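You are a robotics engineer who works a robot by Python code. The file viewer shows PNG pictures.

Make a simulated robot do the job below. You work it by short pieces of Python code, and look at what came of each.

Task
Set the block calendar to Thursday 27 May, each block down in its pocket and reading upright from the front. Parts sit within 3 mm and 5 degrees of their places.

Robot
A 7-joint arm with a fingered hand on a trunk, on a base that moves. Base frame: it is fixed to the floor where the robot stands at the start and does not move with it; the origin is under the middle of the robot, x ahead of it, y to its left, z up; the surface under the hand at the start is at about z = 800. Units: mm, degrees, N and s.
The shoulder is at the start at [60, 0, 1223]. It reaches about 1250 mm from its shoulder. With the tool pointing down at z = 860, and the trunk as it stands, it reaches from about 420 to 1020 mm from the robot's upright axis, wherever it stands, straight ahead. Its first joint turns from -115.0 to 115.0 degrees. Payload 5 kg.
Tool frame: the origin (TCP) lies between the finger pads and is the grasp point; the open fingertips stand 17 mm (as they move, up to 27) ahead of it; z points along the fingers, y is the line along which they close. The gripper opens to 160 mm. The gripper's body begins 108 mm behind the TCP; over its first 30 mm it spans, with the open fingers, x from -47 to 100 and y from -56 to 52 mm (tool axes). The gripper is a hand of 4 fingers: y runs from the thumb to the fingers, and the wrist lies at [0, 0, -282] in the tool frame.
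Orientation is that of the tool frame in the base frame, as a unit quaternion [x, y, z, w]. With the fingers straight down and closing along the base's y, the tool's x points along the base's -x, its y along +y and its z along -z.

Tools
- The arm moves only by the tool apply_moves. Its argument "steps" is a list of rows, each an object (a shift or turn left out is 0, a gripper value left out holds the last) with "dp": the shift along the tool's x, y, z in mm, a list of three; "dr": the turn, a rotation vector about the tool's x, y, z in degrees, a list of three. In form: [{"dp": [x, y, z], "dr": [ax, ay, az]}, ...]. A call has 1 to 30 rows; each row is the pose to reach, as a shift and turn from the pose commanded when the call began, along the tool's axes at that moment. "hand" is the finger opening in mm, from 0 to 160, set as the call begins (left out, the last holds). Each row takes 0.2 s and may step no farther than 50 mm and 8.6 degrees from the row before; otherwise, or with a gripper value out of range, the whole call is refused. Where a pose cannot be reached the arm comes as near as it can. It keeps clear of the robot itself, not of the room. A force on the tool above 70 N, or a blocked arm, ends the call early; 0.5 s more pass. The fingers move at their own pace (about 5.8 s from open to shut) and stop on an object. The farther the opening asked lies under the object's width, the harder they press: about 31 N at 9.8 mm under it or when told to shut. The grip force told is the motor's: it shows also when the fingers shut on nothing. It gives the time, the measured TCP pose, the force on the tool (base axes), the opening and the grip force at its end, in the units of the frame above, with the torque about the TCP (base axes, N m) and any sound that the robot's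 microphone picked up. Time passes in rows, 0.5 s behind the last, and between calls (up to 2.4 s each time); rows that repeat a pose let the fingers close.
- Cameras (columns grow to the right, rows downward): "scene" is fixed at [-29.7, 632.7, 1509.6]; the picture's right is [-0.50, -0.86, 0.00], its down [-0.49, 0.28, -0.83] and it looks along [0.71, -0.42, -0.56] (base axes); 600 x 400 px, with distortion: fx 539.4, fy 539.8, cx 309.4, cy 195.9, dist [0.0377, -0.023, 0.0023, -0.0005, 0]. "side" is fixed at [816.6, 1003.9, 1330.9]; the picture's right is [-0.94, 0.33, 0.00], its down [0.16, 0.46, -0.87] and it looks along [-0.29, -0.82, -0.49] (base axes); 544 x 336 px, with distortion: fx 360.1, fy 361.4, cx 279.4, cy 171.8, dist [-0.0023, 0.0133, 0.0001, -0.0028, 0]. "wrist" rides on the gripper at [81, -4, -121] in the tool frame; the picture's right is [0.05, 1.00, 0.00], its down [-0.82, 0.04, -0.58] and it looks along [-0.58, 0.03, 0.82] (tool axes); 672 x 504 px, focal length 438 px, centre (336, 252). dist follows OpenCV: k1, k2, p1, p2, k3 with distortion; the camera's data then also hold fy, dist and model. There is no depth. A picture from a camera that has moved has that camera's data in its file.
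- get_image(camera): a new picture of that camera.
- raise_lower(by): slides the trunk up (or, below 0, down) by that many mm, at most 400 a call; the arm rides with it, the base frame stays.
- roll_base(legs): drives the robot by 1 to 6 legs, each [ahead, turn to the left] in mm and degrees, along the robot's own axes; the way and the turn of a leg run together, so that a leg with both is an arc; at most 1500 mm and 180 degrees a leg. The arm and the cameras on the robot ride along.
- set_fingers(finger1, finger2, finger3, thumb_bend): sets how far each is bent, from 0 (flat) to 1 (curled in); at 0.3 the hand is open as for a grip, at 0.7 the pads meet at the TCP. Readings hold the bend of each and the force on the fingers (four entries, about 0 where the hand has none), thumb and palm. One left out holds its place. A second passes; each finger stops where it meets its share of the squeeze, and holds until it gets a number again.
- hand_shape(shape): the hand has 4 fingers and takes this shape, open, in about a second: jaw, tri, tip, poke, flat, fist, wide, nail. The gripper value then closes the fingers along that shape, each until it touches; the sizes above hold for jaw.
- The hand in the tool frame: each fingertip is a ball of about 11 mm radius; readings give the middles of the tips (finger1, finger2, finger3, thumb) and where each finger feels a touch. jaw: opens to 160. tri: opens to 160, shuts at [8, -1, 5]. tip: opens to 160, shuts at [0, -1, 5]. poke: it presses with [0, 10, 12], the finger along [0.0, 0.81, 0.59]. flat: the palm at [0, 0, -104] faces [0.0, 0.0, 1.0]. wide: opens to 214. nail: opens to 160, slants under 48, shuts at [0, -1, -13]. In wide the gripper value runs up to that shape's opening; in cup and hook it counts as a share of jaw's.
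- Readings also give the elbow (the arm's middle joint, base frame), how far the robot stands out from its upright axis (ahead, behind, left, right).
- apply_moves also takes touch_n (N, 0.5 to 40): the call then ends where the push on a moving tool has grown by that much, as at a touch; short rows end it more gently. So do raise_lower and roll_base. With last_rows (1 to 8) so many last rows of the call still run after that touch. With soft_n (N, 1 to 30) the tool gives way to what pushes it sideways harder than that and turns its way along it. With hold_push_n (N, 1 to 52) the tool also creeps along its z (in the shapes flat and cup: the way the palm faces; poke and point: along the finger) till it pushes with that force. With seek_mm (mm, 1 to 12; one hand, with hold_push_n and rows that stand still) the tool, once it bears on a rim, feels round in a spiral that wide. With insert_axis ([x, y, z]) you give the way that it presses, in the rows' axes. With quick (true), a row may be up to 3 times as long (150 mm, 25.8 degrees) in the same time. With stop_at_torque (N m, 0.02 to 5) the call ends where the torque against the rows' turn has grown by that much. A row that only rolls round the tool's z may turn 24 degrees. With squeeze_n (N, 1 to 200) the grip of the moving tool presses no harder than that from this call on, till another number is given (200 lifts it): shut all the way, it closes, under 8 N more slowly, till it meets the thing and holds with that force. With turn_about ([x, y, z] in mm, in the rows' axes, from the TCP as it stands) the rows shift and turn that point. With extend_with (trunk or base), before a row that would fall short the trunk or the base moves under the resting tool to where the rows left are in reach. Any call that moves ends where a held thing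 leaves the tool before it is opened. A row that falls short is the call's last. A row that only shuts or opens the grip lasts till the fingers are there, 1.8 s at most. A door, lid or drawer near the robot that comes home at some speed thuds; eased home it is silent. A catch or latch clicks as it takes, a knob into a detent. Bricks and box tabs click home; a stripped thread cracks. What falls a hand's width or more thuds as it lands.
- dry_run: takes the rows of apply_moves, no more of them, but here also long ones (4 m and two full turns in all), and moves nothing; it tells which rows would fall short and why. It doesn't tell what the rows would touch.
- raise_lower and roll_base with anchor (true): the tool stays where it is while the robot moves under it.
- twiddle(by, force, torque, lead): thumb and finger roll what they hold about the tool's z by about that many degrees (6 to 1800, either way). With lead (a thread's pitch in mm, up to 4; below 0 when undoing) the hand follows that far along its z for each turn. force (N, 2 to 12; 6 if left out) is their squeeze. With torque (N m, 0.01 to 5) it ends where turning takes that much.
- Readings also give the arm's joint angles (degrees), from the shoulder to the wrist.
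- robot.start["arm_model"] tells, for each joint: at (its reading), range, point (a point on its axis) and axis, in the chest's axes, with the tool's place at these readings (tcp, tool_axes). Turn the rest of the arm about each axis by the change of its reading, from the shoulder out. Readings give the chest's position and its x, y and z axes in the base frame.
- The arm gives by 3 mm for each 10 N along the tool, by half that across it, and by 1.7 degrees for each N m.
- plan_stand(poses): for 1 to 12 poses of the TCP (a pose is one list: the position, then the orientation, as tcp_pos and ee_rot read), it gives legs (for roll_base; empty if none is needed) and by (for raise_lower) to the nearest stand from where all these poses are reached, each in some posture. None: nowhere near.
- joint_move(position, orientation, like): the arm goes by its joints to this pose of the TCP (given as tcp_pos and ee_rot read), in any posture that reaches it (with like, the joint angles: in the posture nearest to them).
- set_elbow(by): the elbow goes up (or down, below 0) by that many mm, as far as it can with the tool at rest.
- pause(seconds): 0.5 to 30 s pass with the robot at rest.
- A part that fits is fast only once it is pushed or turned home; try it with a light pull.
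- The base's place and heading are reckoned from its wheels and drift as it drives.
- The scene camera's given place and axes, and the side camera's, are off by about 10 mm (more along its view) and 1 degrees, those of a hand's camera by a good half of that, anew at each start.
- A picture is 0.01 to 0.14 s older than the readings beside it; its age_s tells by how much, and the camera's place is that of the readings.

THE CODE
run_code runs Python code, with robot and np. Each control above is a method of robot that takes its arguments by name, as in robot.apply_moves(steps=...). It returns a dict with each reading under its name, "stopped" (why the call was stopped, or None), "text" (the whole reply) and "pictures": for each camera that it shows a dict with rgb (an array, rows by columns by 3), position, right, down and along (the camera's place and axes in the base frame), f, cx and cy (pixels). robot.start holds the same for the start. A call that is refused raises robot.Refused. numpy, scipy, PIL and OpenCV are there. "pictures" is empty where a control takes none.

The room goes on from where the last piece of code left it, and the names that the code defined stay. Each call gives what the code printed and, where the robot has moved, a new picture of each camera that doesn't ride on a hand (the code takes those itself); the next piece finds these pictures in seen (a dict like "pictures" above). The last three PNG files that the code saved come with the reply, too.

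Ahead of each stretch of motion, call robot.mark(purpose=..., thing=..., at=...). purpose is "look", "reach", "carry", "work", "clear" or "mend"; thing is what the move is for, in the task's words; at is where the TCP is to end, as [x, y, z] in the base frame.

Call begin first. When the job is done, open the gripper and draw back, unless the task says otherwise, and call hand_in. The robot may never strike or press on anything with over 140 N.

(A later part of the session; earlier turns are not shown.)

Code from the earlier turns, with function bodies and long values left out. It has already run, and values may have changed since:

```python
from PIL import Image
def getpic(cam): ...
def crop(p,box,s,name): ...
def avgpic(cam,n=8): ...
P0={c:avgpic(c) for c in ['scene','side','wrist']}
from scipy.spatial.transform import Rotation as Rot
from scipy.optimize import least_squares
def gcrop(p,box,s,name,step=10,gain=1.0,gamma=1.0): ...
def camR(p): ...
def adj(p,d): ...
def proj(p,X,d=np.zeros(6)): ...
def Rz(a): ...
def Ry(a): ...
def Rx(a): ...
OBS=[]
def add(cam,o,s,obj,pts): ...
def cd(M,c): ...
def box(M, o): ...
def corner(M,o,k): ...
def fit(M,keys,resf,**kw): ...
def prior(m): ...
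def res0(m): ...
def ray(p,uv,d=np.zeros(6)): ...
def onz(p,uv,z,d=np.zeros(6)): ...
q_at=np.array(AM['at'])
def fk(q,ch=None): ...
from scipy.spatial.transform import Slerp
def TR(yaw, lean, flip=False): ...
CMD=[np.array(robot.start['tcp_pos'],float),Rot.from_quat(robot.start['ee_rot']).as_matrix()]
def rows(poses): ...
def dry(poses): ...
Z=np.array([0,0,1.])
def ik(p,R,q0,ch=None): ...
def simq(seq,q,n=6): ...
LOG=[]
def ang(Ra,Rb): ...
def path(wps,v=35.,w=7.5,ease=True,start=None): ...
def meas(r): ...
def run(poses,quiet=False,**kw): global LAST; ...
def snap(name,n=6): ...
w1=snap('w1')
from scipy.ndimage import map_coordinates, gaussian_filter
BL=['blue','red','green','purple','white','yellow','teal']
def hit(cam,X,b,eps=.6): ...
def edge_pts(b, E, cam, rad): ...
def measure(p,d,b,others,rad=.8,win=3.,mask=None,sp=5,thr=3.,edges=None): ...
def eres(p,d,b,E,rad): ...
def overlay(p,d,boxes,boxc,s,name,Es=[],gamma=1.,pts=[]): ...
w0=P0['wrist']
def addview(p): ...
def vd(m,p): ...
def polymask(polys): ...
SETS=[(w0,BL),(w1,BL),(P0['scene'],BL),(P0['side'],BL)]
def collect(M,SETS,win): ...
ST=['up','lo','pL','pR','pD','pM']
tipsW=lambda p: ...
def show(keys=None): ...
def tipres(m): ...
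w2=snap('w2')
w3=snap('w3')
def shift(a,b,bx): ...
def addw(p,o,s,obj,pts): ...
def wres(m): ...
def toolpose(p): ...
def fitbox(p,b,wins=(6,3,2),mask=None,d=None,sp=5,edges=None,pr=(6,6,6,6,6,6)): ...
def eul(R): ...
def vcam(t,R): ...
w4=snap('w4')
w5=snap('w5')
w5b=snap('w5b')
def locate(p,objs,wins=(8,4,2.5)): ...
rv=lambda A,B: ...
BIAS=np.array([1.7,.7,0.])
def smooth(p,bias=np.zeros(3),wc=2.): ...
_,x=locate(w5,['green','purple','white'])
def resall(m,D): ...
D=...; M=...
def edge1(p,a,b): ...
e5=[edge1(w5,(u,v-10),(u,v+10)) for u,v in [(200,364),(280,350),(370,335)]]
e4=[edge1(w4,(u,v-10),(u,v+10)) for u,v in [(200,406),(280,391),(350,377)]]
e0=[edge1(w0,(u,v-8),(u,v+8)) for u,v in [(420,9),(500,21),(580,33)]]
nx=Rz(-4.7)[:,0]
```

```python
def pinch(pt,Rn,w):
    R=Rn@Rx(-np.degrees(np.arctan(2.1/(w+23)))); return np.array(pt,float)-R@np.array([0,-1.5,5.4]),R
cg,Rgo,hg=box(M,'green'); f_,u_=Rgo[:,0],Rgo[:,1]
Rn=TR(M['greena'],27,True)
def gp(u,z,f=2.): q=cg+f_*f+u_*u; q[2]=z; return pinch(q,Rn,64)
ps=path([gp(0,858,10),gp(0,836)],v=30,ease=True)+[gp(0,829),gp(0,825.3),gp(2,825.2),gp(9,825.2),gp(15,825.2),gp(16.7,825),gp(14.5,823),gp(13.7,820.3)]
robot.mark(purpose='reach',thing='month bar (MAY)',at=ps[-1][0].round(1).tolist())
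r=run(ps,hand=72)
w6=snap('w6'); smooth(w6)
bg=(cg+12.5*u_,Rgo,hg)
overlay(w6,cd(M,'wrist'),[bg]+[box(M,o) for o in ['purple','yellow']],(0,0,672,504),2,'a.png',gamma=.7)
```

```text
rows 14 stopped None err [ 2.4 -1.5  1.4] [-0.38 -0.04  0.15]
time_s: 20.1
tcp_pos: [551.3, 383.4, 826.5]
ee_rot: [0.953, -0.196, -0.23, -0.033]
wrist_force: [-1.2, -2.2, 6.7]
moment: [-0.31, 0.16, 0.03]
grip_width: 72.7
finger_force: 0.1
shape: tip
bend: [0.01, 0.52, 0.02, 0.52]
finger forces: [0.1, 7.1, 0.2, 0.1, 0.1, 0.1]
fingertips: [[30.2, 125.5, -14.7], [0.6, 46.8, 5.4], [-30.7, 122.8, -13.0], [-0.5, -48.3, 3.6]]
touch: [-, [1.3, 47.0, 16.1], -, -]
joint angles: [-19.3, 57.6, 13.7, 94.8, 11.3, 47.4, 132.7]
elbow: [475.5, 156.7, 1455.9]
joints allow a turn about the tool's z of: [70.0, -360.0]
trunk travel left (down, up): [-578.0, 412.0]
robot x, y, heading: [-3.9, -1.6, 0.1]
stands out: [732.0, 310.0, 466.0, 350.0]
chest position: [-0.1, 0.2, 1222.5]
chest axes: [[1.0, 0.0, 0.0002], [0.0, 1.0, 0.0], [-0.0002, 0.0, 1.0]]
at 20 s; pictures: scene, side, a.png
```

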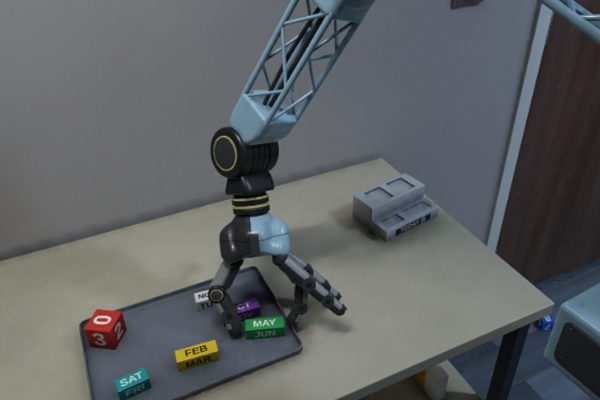

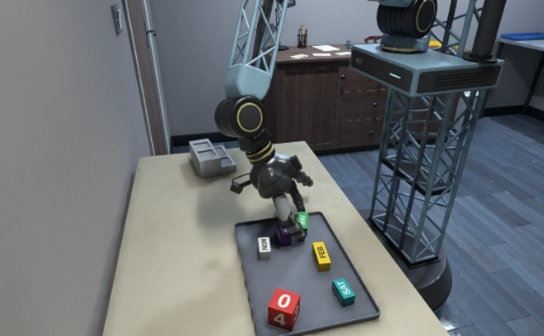

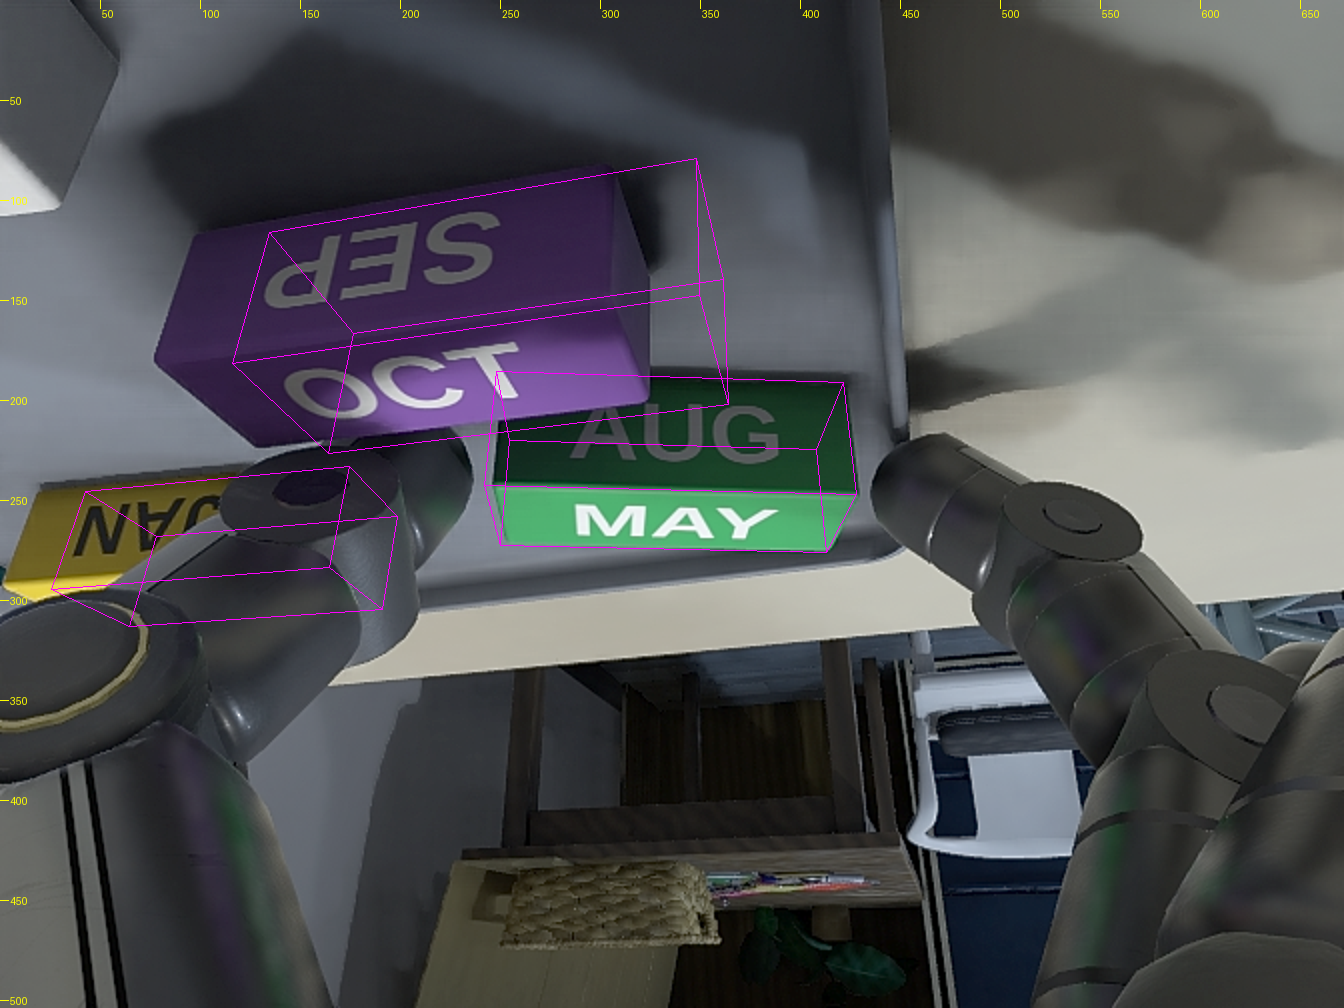

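```python
w6=snap('w6'); smooth(w6,wc=0)
mk=polymask([[(70,110),(310,75),(330,205),(240,215),(240,300),(0,504)]])
bg,E=fitbox(w6,bg,(6,3,2),mask=mk); t,R=toolpose(w6); print(bg[0],eul(bg[1]),'in tool',R.T@(bg[0]-t),t)
for i in (1,3): print('tip in bar frame',bg[1].T@(t+R@w6['tips'][i]-bg[0]))
bp=box(M,'purple'); bp,E2=fitbox(w6,(bp[0]+[2.5,11,0],bp[1],bp[2]),(10,5,2.5)); print(bp[0],eul(bp[1]),bp[0]-box(M,'purple')[0])
overlay(w6,cd(M,'wrist'),[bg,bp],(60,60,560,340),2.7,'a.png',[E,E2],gamma=.6,pts=[(t+R@x,11) for x in w6['tips']])
gcrop(avgpic('scene'),(215,280,355,360),9,'b.png',gamma=.7)
```

```text
fit n 63 med 0.2 sd [0.17 0.06 0.09 0.22 0.21 0.4 ]
[545.06580166 385.61223684 816.31846136] [-23.82  -0.26   0.08] in tool [-0.78354282  0.31440897 12.63596065] [551.21927049 383.71834173 827.22388554]
tip in bar frame [  5.44575449 -46.19177467   7.20050003]
tip in bar frame [ 3.4037696  48.90675644  6.45238467]
 fit n 115 med 0.4 sd [0.09 0.05 0.08 0.11 0.15 0.13]
[598.19245555 405.33325335 816.33752049] [-9.37 -2.46  0.33] [4.80485253 9.95323812 0.73889919]
at 20 s; pictures: a.png, b.png
```

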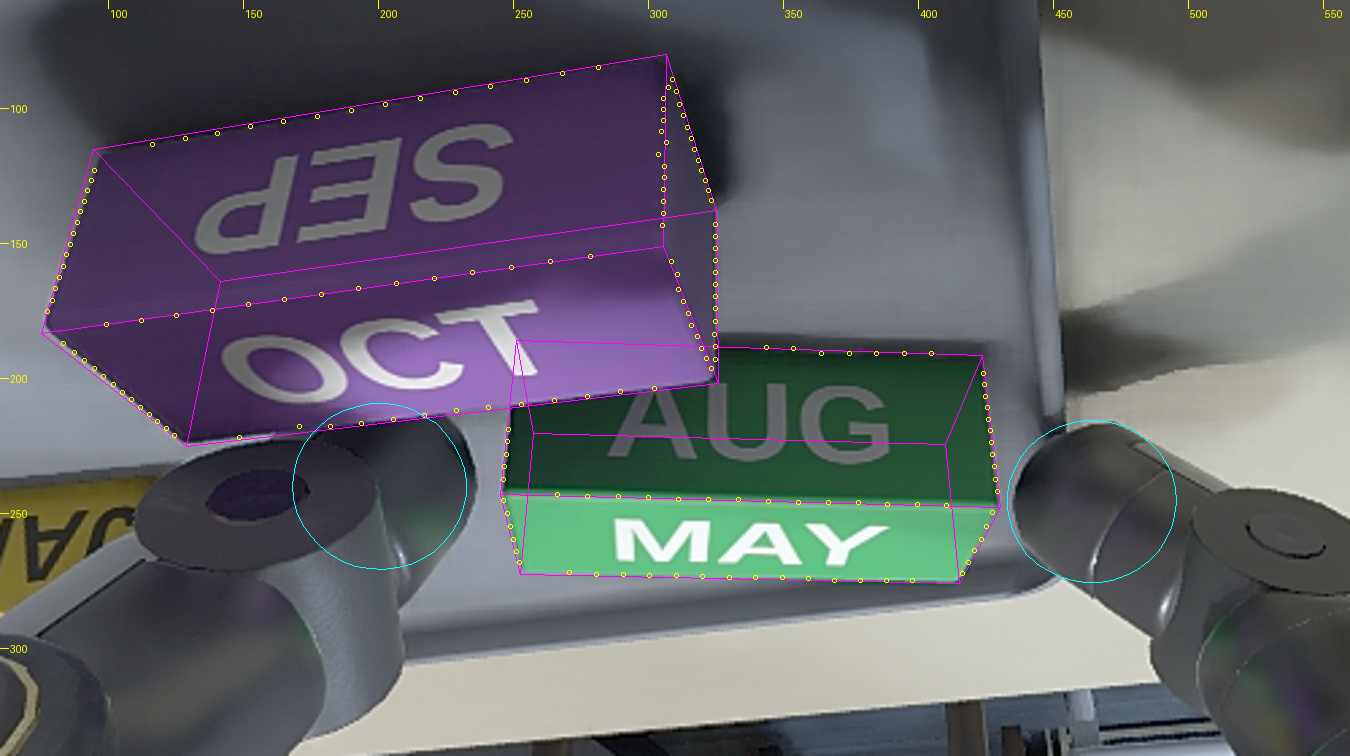

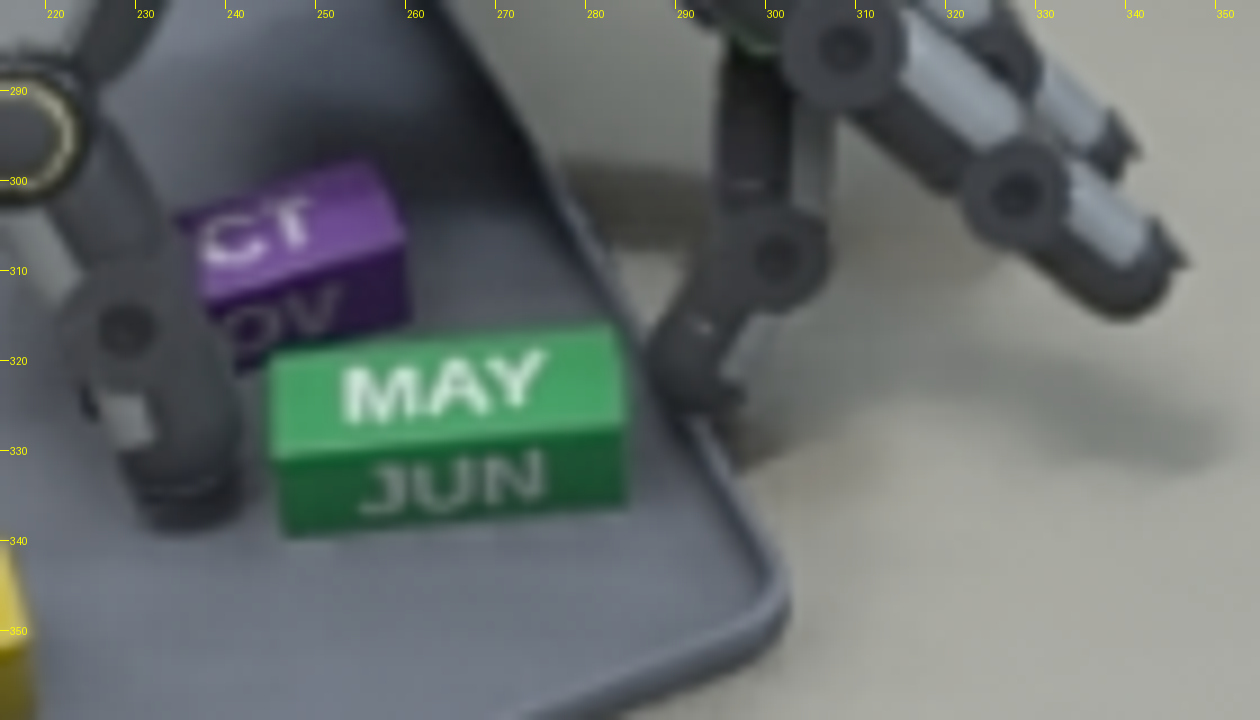

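```python
p0=CMD[0]+2.0*Z-0.7*f_; R0=CMD[1].copy()
r=run([(p0,R0),(p0,R0)],hand=52,squeeze_n=6)
if min(r['finger forces'][1],r['finger forces'][4])<3:
    r=run([(p0,R0)]*3)
w7=snap('w7',3)
b7,E=fitbox(w7,bg,(8,3,2),mask=mk); t,R=toolpose(w7); print(b7[0],eul(b7[1]),'in tool',R.T@(b7[0]-t),t)
for i in (1,3): print('tip in bar frame',b7[1].T@(t+R@w7['tips'][i]-b7[0]))
overlay(w7,cd(M,'wrist'),[b7],(60,60,560,340),2.7,'a.png',[E],gamma=.6)
```

```text
rows 2 stopped None err [ 1.4 -1.1 -0.4] [-0.3  -0.06  0.48]
time_s: 20.9
tcp_pos: [549.7, 384.1, 826.7]
ee_rot: [0.953, -0.193, -0.23, -0.033]
wrist_force: [0.9, -1.5, 3.6]
moment: [-0.18, 0.05, 0.06]
grip_width: 65.6
finger_force: 5.0
shape: tip
bend: [0.01, 0.51, 0.02, 0.56]
finger forces: [0.0, 4.1, 0.0, 0.0, 0.1, 0.0]
fingertips: [[30.2, 125.5, -14.7], [0.1, 47.6, 5.3], [-30.7, 122.8, -13.0], [-0.1, -40.7, 3.8]]
touch: [-, [2.6, 46.8, 15.3], -, -]
joint angles: [-19.3, 57.4, 13.7, 95.0, 11.3, 47.2, 132.6]
elbow: [472.0, 155.9, 1454.7]
joints allow a turn about the tool's z of: [70.0, -360.0]
trunk travel left (down, up): [-578.0, 412.0]
robot x, y, heading: [-3.9, -1.6, 0.1]
stands out: [732.0, 310.0, 464.0, 350.0]
chest position: [0.2, 0.3, 1222.3]
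chest axes: [[1.0, 0.0, 0.0], [0.0, 1.0, -0.0001], [0.0, 0.0001, 1.0]]
rows 3 stopped None err [-0.3 -2.1  1.1] [-0.3   0.06  0.37]
time_s: 22.1
tcp_pos: [548.0, 383.1, 828.2]
ee_rot: [0.953, -0.194, -0.231, -0.033]
wrist_force: [-0.6, -1.7, 3.1]
mean force: [-0.79, -2.4, 3.07]
moment: [-0.13, 0.09, 0.04]
grip_width: 61.9
finger_force: 5.8
shape: tip
bend: [0.23, 0.53, 0.23, 0.56]
finger forces: [0.1, 6.5, 0.1, 0.0, 1.5, 0.0]
fingertips: [[29.7, 100.1, 1.7], [-0.2, 44.9, 6.6], [-29.7, 98.9, 2.8], [0.0, -40.2, 3.8]]
touch: [-, [-0.2, 42.1, 14.0], -, [-0.3, -28.1, 4.3]]
joint angles: [-19.3, 57.4, 13.7, 95.1, 11.3, 47.2, 132.7]
elbow: [472.0, 155.9, 1454.7]
joints allow a turn about the tool's z of: [70.0, -360.0]
trunk travel left (down, up): [-578.0, 412.0]
robot x, y, heading: [-3.9, -1.6, 0.1]
stands out: [731.0, 310.0, 463.0, 350.0]
chest position: [0.1, 0.2, 1222.3]
chest axes: [[1.0, 0.0, 0.0], [0.0, 1.0, 0.0], [0.0, 0.0, 1.0]]
 fit n 45 med 0.34 sd [0.53 0.1  0.29 0.44 0.3  1.03]
[550.56550306 382.28170918 820.13659269] [-29.46  -6.96   2.46] in tool [6.37584181 0.3544322  6.46380114] [548.24950378 383.89634865 828.77295725]
tip in bar frame [ -0.10964323 -44.61709079   6.07215318]
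tip in bar frame [-8.70612026 40.05492082  3.495133  ]
at 22 s; pictures: scene, side, a.png
```

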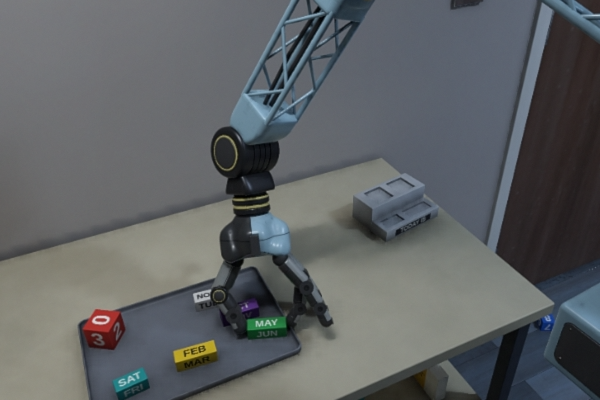

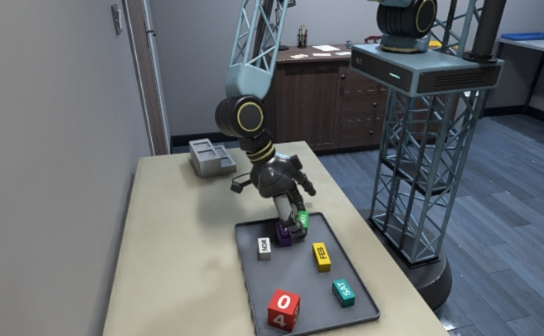

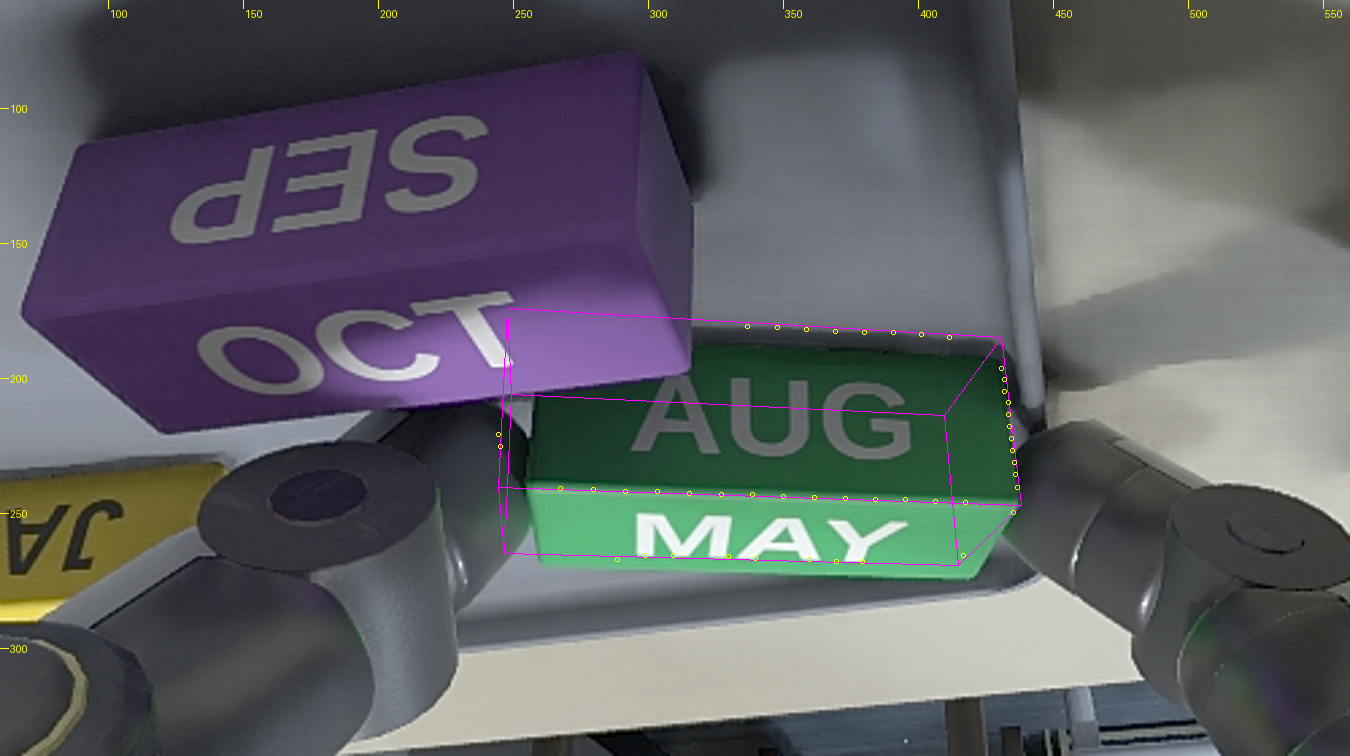

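```python
w7=snap('w7',3)
gcrop(w7,(0,0,672,504),2,'a.png',step=50,gamma=.7)
gcrop(avgpic('scene'),(195,220,365,360),7,'b.png',gamma=.7)
r_=robot.dry_run(steps=[{'dp':[0,0,0]}]); print(r_['text']); T=np.array(r_['fingertips at the last pose, as now bent (base frame)']); print(((T-CMD[0])@CMD[1]).round(1))
```

```text
every row is in reach
fingertips at the last pose, as now bent (base frame): [[533.0, 283.0, 813.0], [529.0, 345.0, 823.0], [485.0, 305.0, 840.0], [563.0, 423.0, 823.0]]
[[ 30.4  99.7   2.8]
 [  0.5  44.4   5.5]
 [-28.9  98.8   2.7]
 [  0.4 -40.6   3.5]]
at 22 s; pictures: scene, side, a.png, b.png
```

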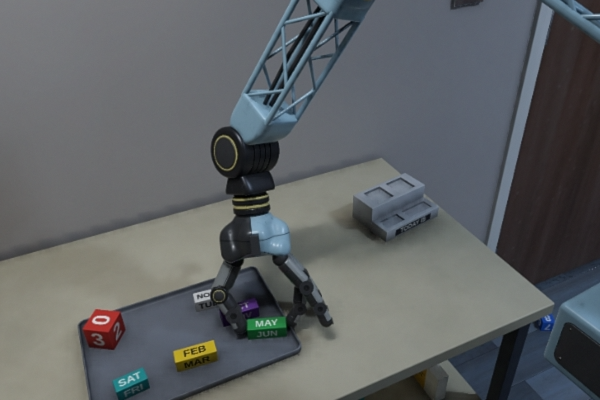

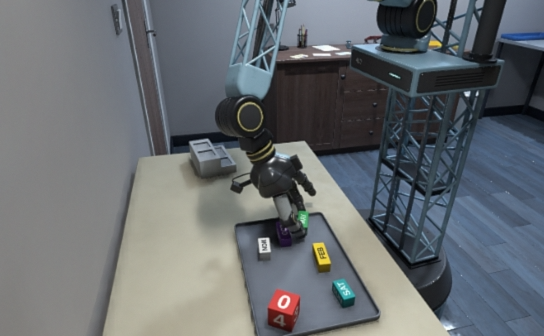

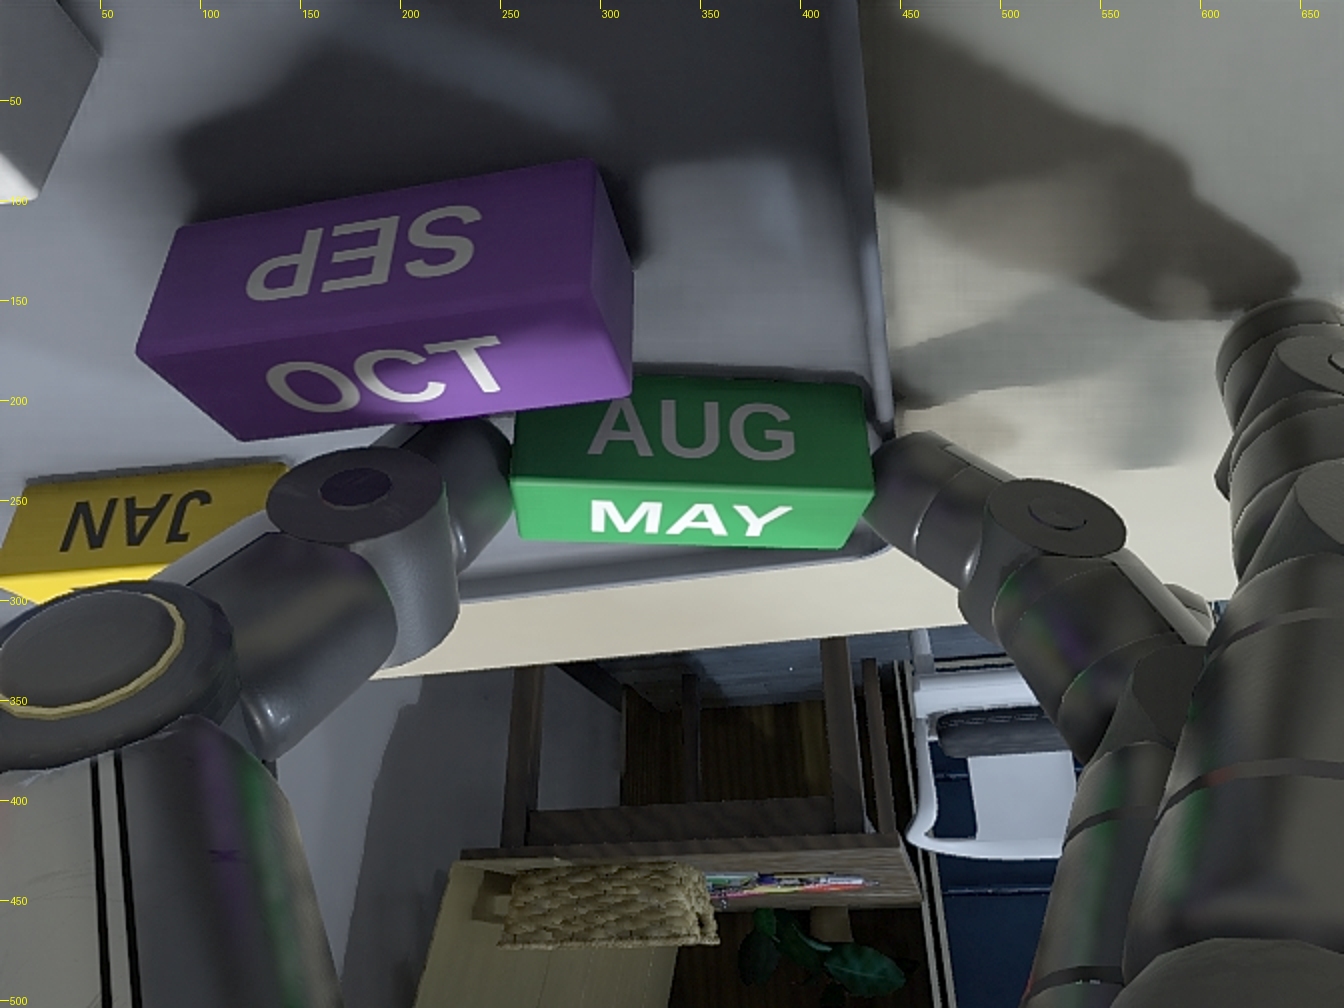

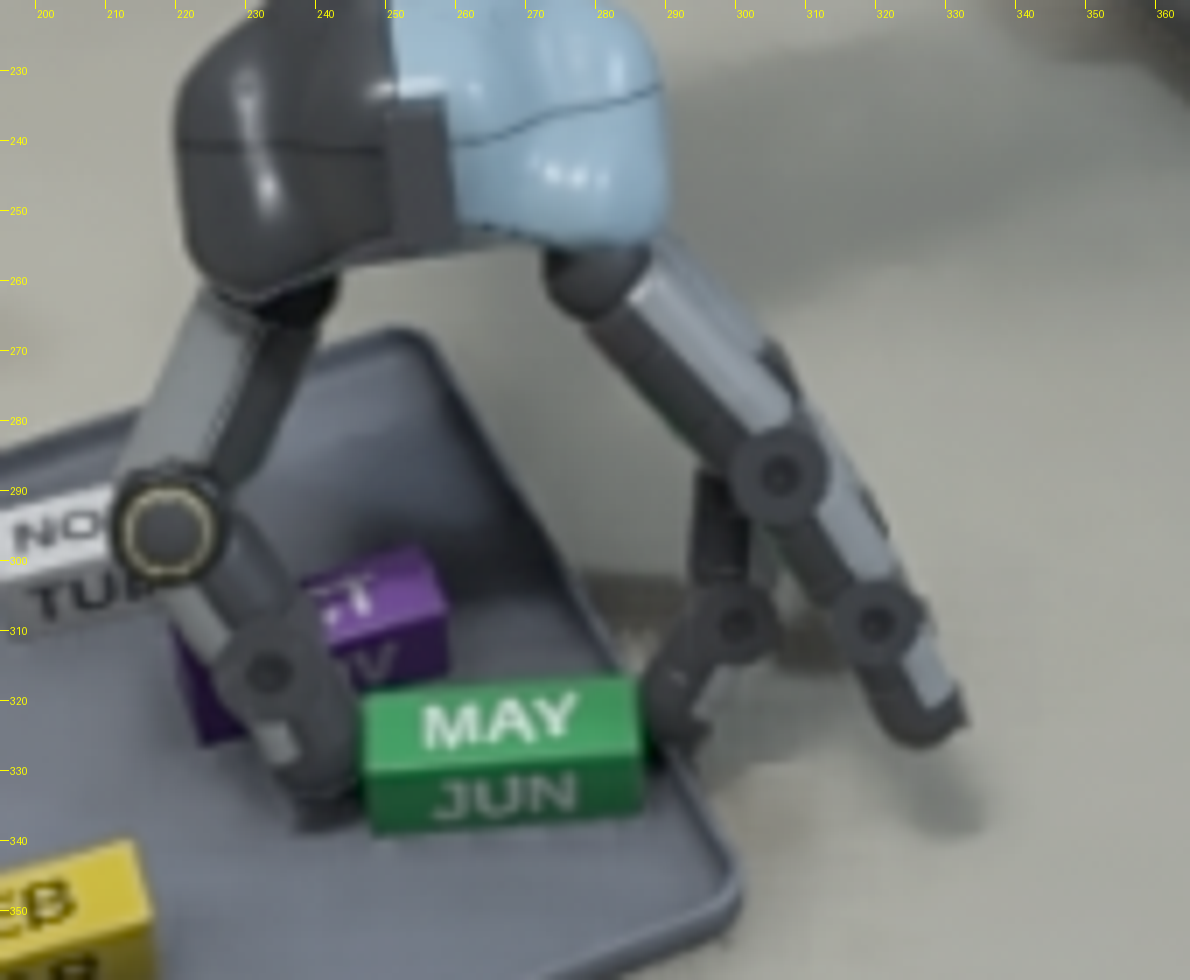

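```python
def brief(r): print({k:r.get(k) for k in ['time_s','stopped','wrist_force','grip_width','finger_force','shape','bend','finger forces','fingertips','touch','heard']})
def setf(**kw):
    global LAST
    r=robot.set_fingers(**kw); LAST=r; brief(r); return r
r=setf(finger1=0,finger3=0,finger2=.6,thumb_bend=.6)
```

```text
{'time_s': 23.4, 'stopped': None, 'wrist_force': [-0.1, 2.7, 2.4], 'grip_width': 136.2, 'finger_force': 5.5, 'shape': 'fingers', 'bend': [0.12, 0.51, 0.13, 0.59], 'finger forces': [0.1, 4.8, 0.0, 0.0, 5.4, 0.0], 'fingertips': [[30.6, 113.1, -6.5], [-0.5, 48.3, 5.5], [-29.7, 112.2, -5.1], [0.4, -35.8, 3.6]], 'touch': [None, [0.8, 41.1, 7.4], None, [-0.2, -24.3, 4.6]], 'heard': None}
at 23 s; pictures: scene, side
```

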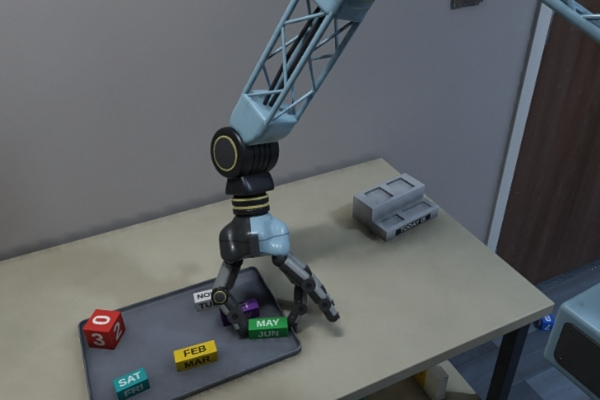

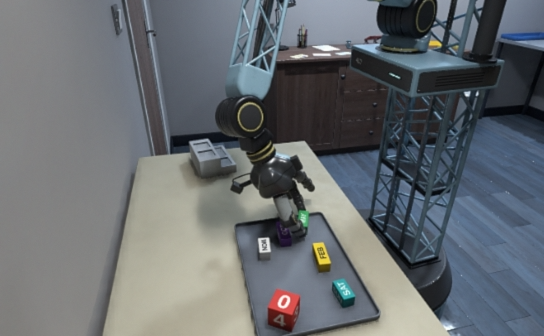

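```python
cM=box(M,'pM')[0]
robot.mark(purpose='carry',thing='month bar (MAY)',at=(cM+[-12,0,18]).round(1).tolist())
wa=snap('wa',1)
p0=CMD[0].copy(); R0=CMD[1].copy()
r=run([(p0+4*Z,R0),(p0+10*Z,R0)],quiet=True); brief(r)
wb=snap('wb',2)
LAST=robot.pause(seconds=2); brief(LAST)
wc=snap('wc',2)
ims=[gcrop(p,(190,160,530,300),4,None,gamma=.7) for p in (wa,wb,wc)]
Image.fromarray(np.vstack([np.array(i) for i in ims])).save('a.png')
print(shift(wb,wc,(280,200,440,275)))
```

```text
rows 2 stopped None err [0.9 0.6 0.4] [ 0.06 -0.25  0.15]
{'time_s': 24.2, 'stopped': None, 'wrist_force': [0.8, -0.2, -0.5], 'grip_width': 136.3, 'finger_force': 4.0, 'shape': 'fingers', 'bend': [0.11, 0.5, 0.11, 0.6], 'finger forces': [0.1, 3.5, 0.0, 0.0, 4.2, 0.1], 'fingertips': [[29.5, 114.5, -7.0], [0.4, 50.1, 5.6], [-29.7, 113.9, -7.5], [0.1, -32.7, 4.1]], 'touch': [None, [0.1, 41.8, 5.4], None, [-0.2, -21.7, 5.1]], 'heard': None}
{'time_s': 26.2, 'stopped': None, 'wrist_force': [0.9, -0.1, -0.1], 'grip_width': 136.3, 'finger_force': 4.0, 'shape': 'fingers', 'bend': [0.11, 0.5, 0.11, 0.6], 'finger forces': [0.0, 3.6, 0.0, 0.1, 4.0, 0.0], 'fingertips': [[29.5, 114.5, -7.0], [0.4, 50.1, 5.6], [-29.7, 113.9, -7.5], [0.1, -32.7, 4.1]], 'touch': [None, [-0.3, 41.3, 5.9], None, [-0.1, -22.0, 4.9]], 'heard': None}
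(1.0, array([-0.01,  0.06], dtype=float32))
at 26 s; pictures: scene, side, a.png
```

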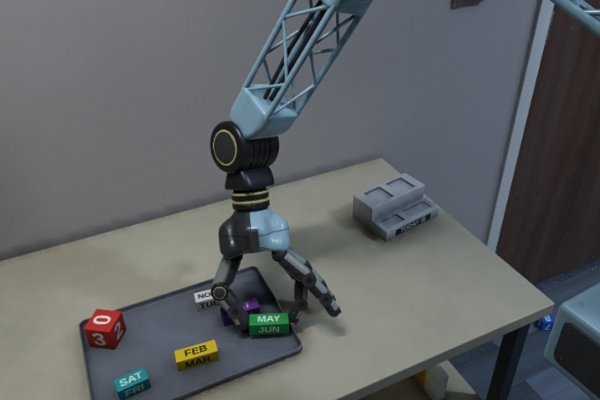

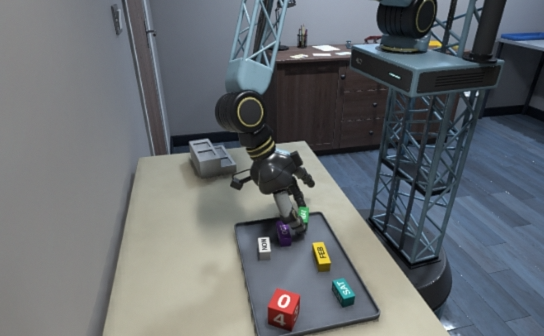

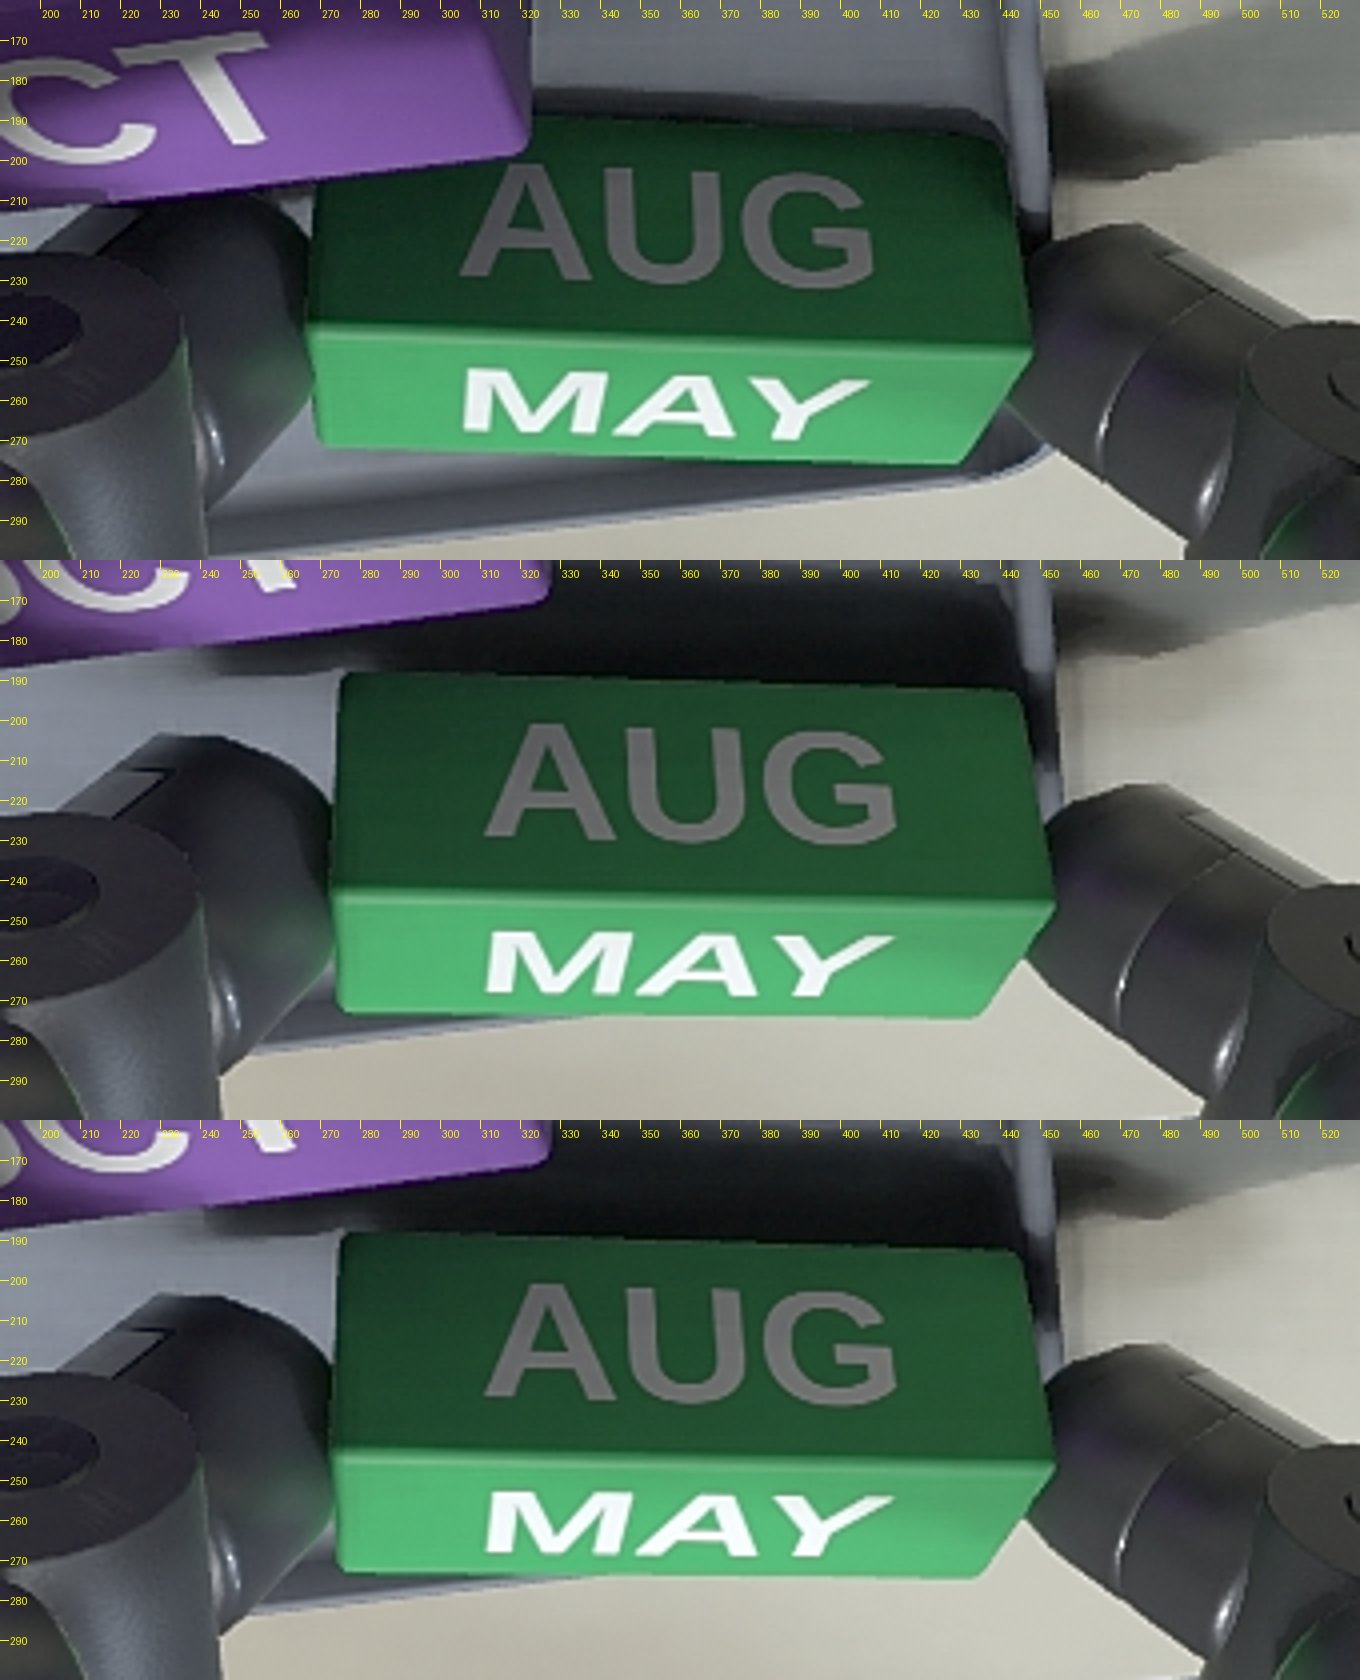

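```python
def inhand(p,g,Rg_,h,**kw):
    t,R=toolpose(p); b,E=fitbox(p,(t+R@g,R@Rg_,h),**kw); return R.T@(b[0]-t),R.T@b[1],b,E
t,R=toolpose(w6)
gM,RgM,b,E=inhand(wc,np.array([-.8,9.5,12.6]),R.T@bg[1],hg,wins=(4,2.5,2)); print(gM,eul(b[1]))
t,R=toolpose(wc)
for i in (1,3): print('tip in bar frame',b[1].T@(t+R@wc['tips'][i]-b[0]))
def toolfor(c,Ro,g,Rg_): R=Ro@Rg_.T; return c-R@g,R
rimL=M['z0']+M['Hl']; cM=box(M,'pM')[0].copy(); cM[2]=rimL+hg[0]
RoM=Rz(M['sa'])@Ry(-90)
pm,Rm=toolfor(cM,RoM,gM,RgM); print(pm,ang(Rm,TR(M['sa'],-63,True)))
sl=Slerp([0,1],Rot.from_matrix([CMD[1],Rm])); S=lambda s:sl(s).as_matrix()
ps=path([(CMD[0]+[0,-4,22],S(.02)),(np.array([562,300,880.]),S(.27)),(np.array([610,90,885.]),S(.83)),(pm+[-4,0,22],Rm)],v=30,w=6); dry(ps)
TIPS=np.array(LAST['fingertips']); print([round(min((p+TIPS@R.T)[:,2])) for p,R in ps])
robot.mark(purpose='carry',thing='month bar (MAY)',at=(pm-4*Z).round(1).tolist())
r=run(ps,squeeze_n=8)
w8=snap('w8'); smooth(w8); addview(w8)
t,R=toolpose(w8)
overlay(w8,vd(M,w8),[box(M,o) for o in ST]+[(t+R@gM,R@RgM,hg)],(0,0,672,504),2,'a.png')
```

```text
fit n 71 med 0.27 sd [0.22 0.06 0.13 0.27 0.22 0.46]
[-0.74777806  8.78907169 13.15689965] [-25.13  -0.12   1.6 ]
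tip in bar frame [  6.13287512 -40.73170535   8.26637447]
tip in bar frame [ 3.15222135 41.98576822  5.59892812]
[650.08449044 -26.45750652 845.93328962] 3.7051158845994974
every row is in reach
fingertips at the last pose, as now bent (base frame): [[660.0, -140.0, 902.0], [655.0, -76.0, 867.0], [633.0, -142.0, 849.0], [650.0, 7.0, 865.0]]
[844, 859, 866, 870, 872, 873, 873, 874, 874, 872, 870, 869, 867, 867, 865, 861, 856, 852, 850]
rows 19 stopped None err [1.8 0.3 0.1] [0.12 0.15 0.2 ]
time_s: 30.5
tcp_pos: [647.9, -26.2, 868.0]
ee_rot: [0.852, 0.029, 0.522, 0.005]
wrist_force: [0.3, 0.0, 0.0]
moment: [0.02, 0.0, -0.03]
grip_width: 143.2
finger_force: 3.3
shape: fingers
bend: [0.04, 0.49, 0.02, 0.6]
finger forces: [0.1, 3.5, 0.0, 0.0, 3.5, 0.0]
fingertips: [[30.0, 123.1, -13.8], [0.3, 52.1, 6.9], [-30.6, 124.7, -13.2], [0.2, -31.1, 3.7]]
touch: [-, [0.3, 43.6, 6.4], -, [0.1, -20.7, 5.3]]
joint angles: [-35.0, 71.5, -36.5, 140.5, -0.1, -84.6, 126.8]
elbow: [472.8, 256.2, 1347.5]
joints allow a turn about the tool's z of: [180.0, -80.0]
trunk travel left (down, up): [-578.0, 412.0]
robot x, y, heading: [-3.9, -1.6, 0.1]
stands out: [674.0, 310.0, 350.0, 350.0]
chest position: [0.1, 0.3, 1223.0]
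chest axes: [[1.0, 0.0001, 0.0], [-0.0001, 1.0, -0.0001], [0.0, 0.0001, 1.0]]
at 30 s; pictures: scene, side, a.png
```

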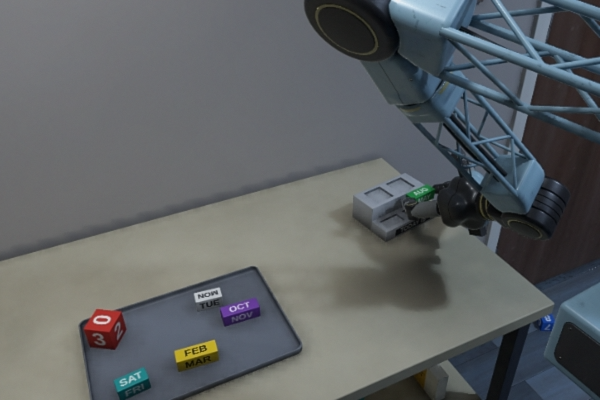

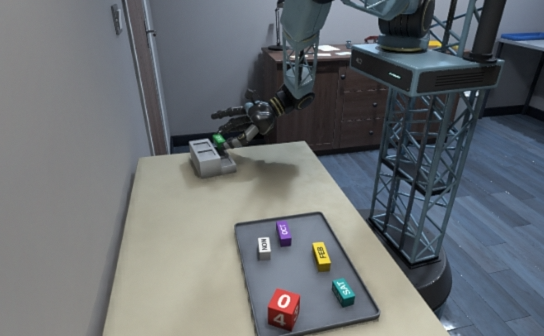

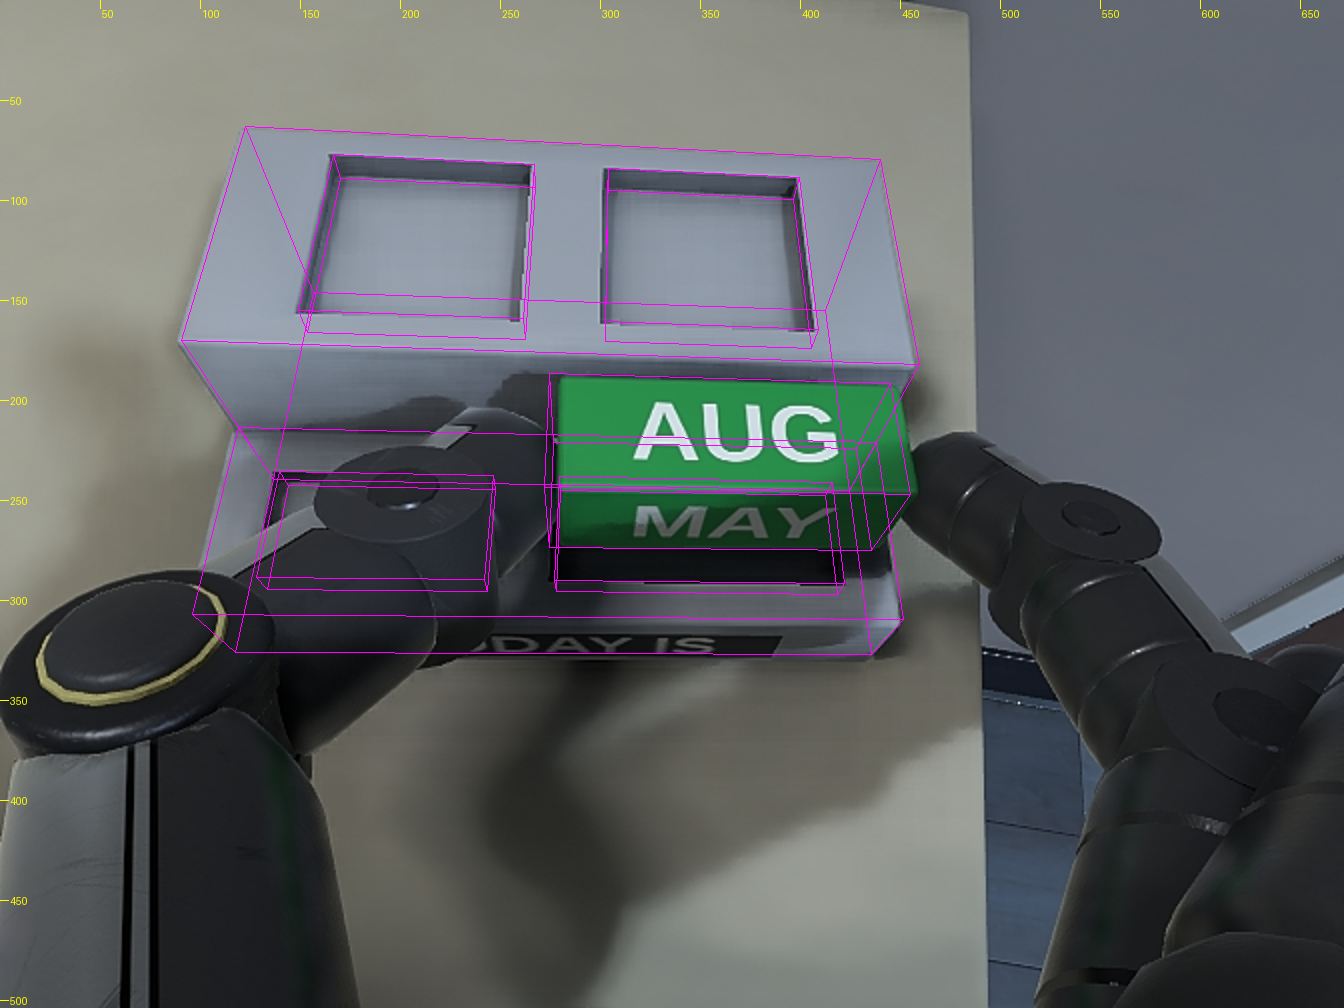

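```python
w8=snap('w8',10); smooth(w8)
gcrop(w8,(80,50,290,260),6,'a.png',gamma=.8)
gcrop(w8,(280,60,480,200),6,'b.png',gamma=.8)
gcrop(w8,(250,180,480,340),6,'c.png',gamma=.45)
```

```text
at 30 s; pictures: a.png, b.png, c.png
```

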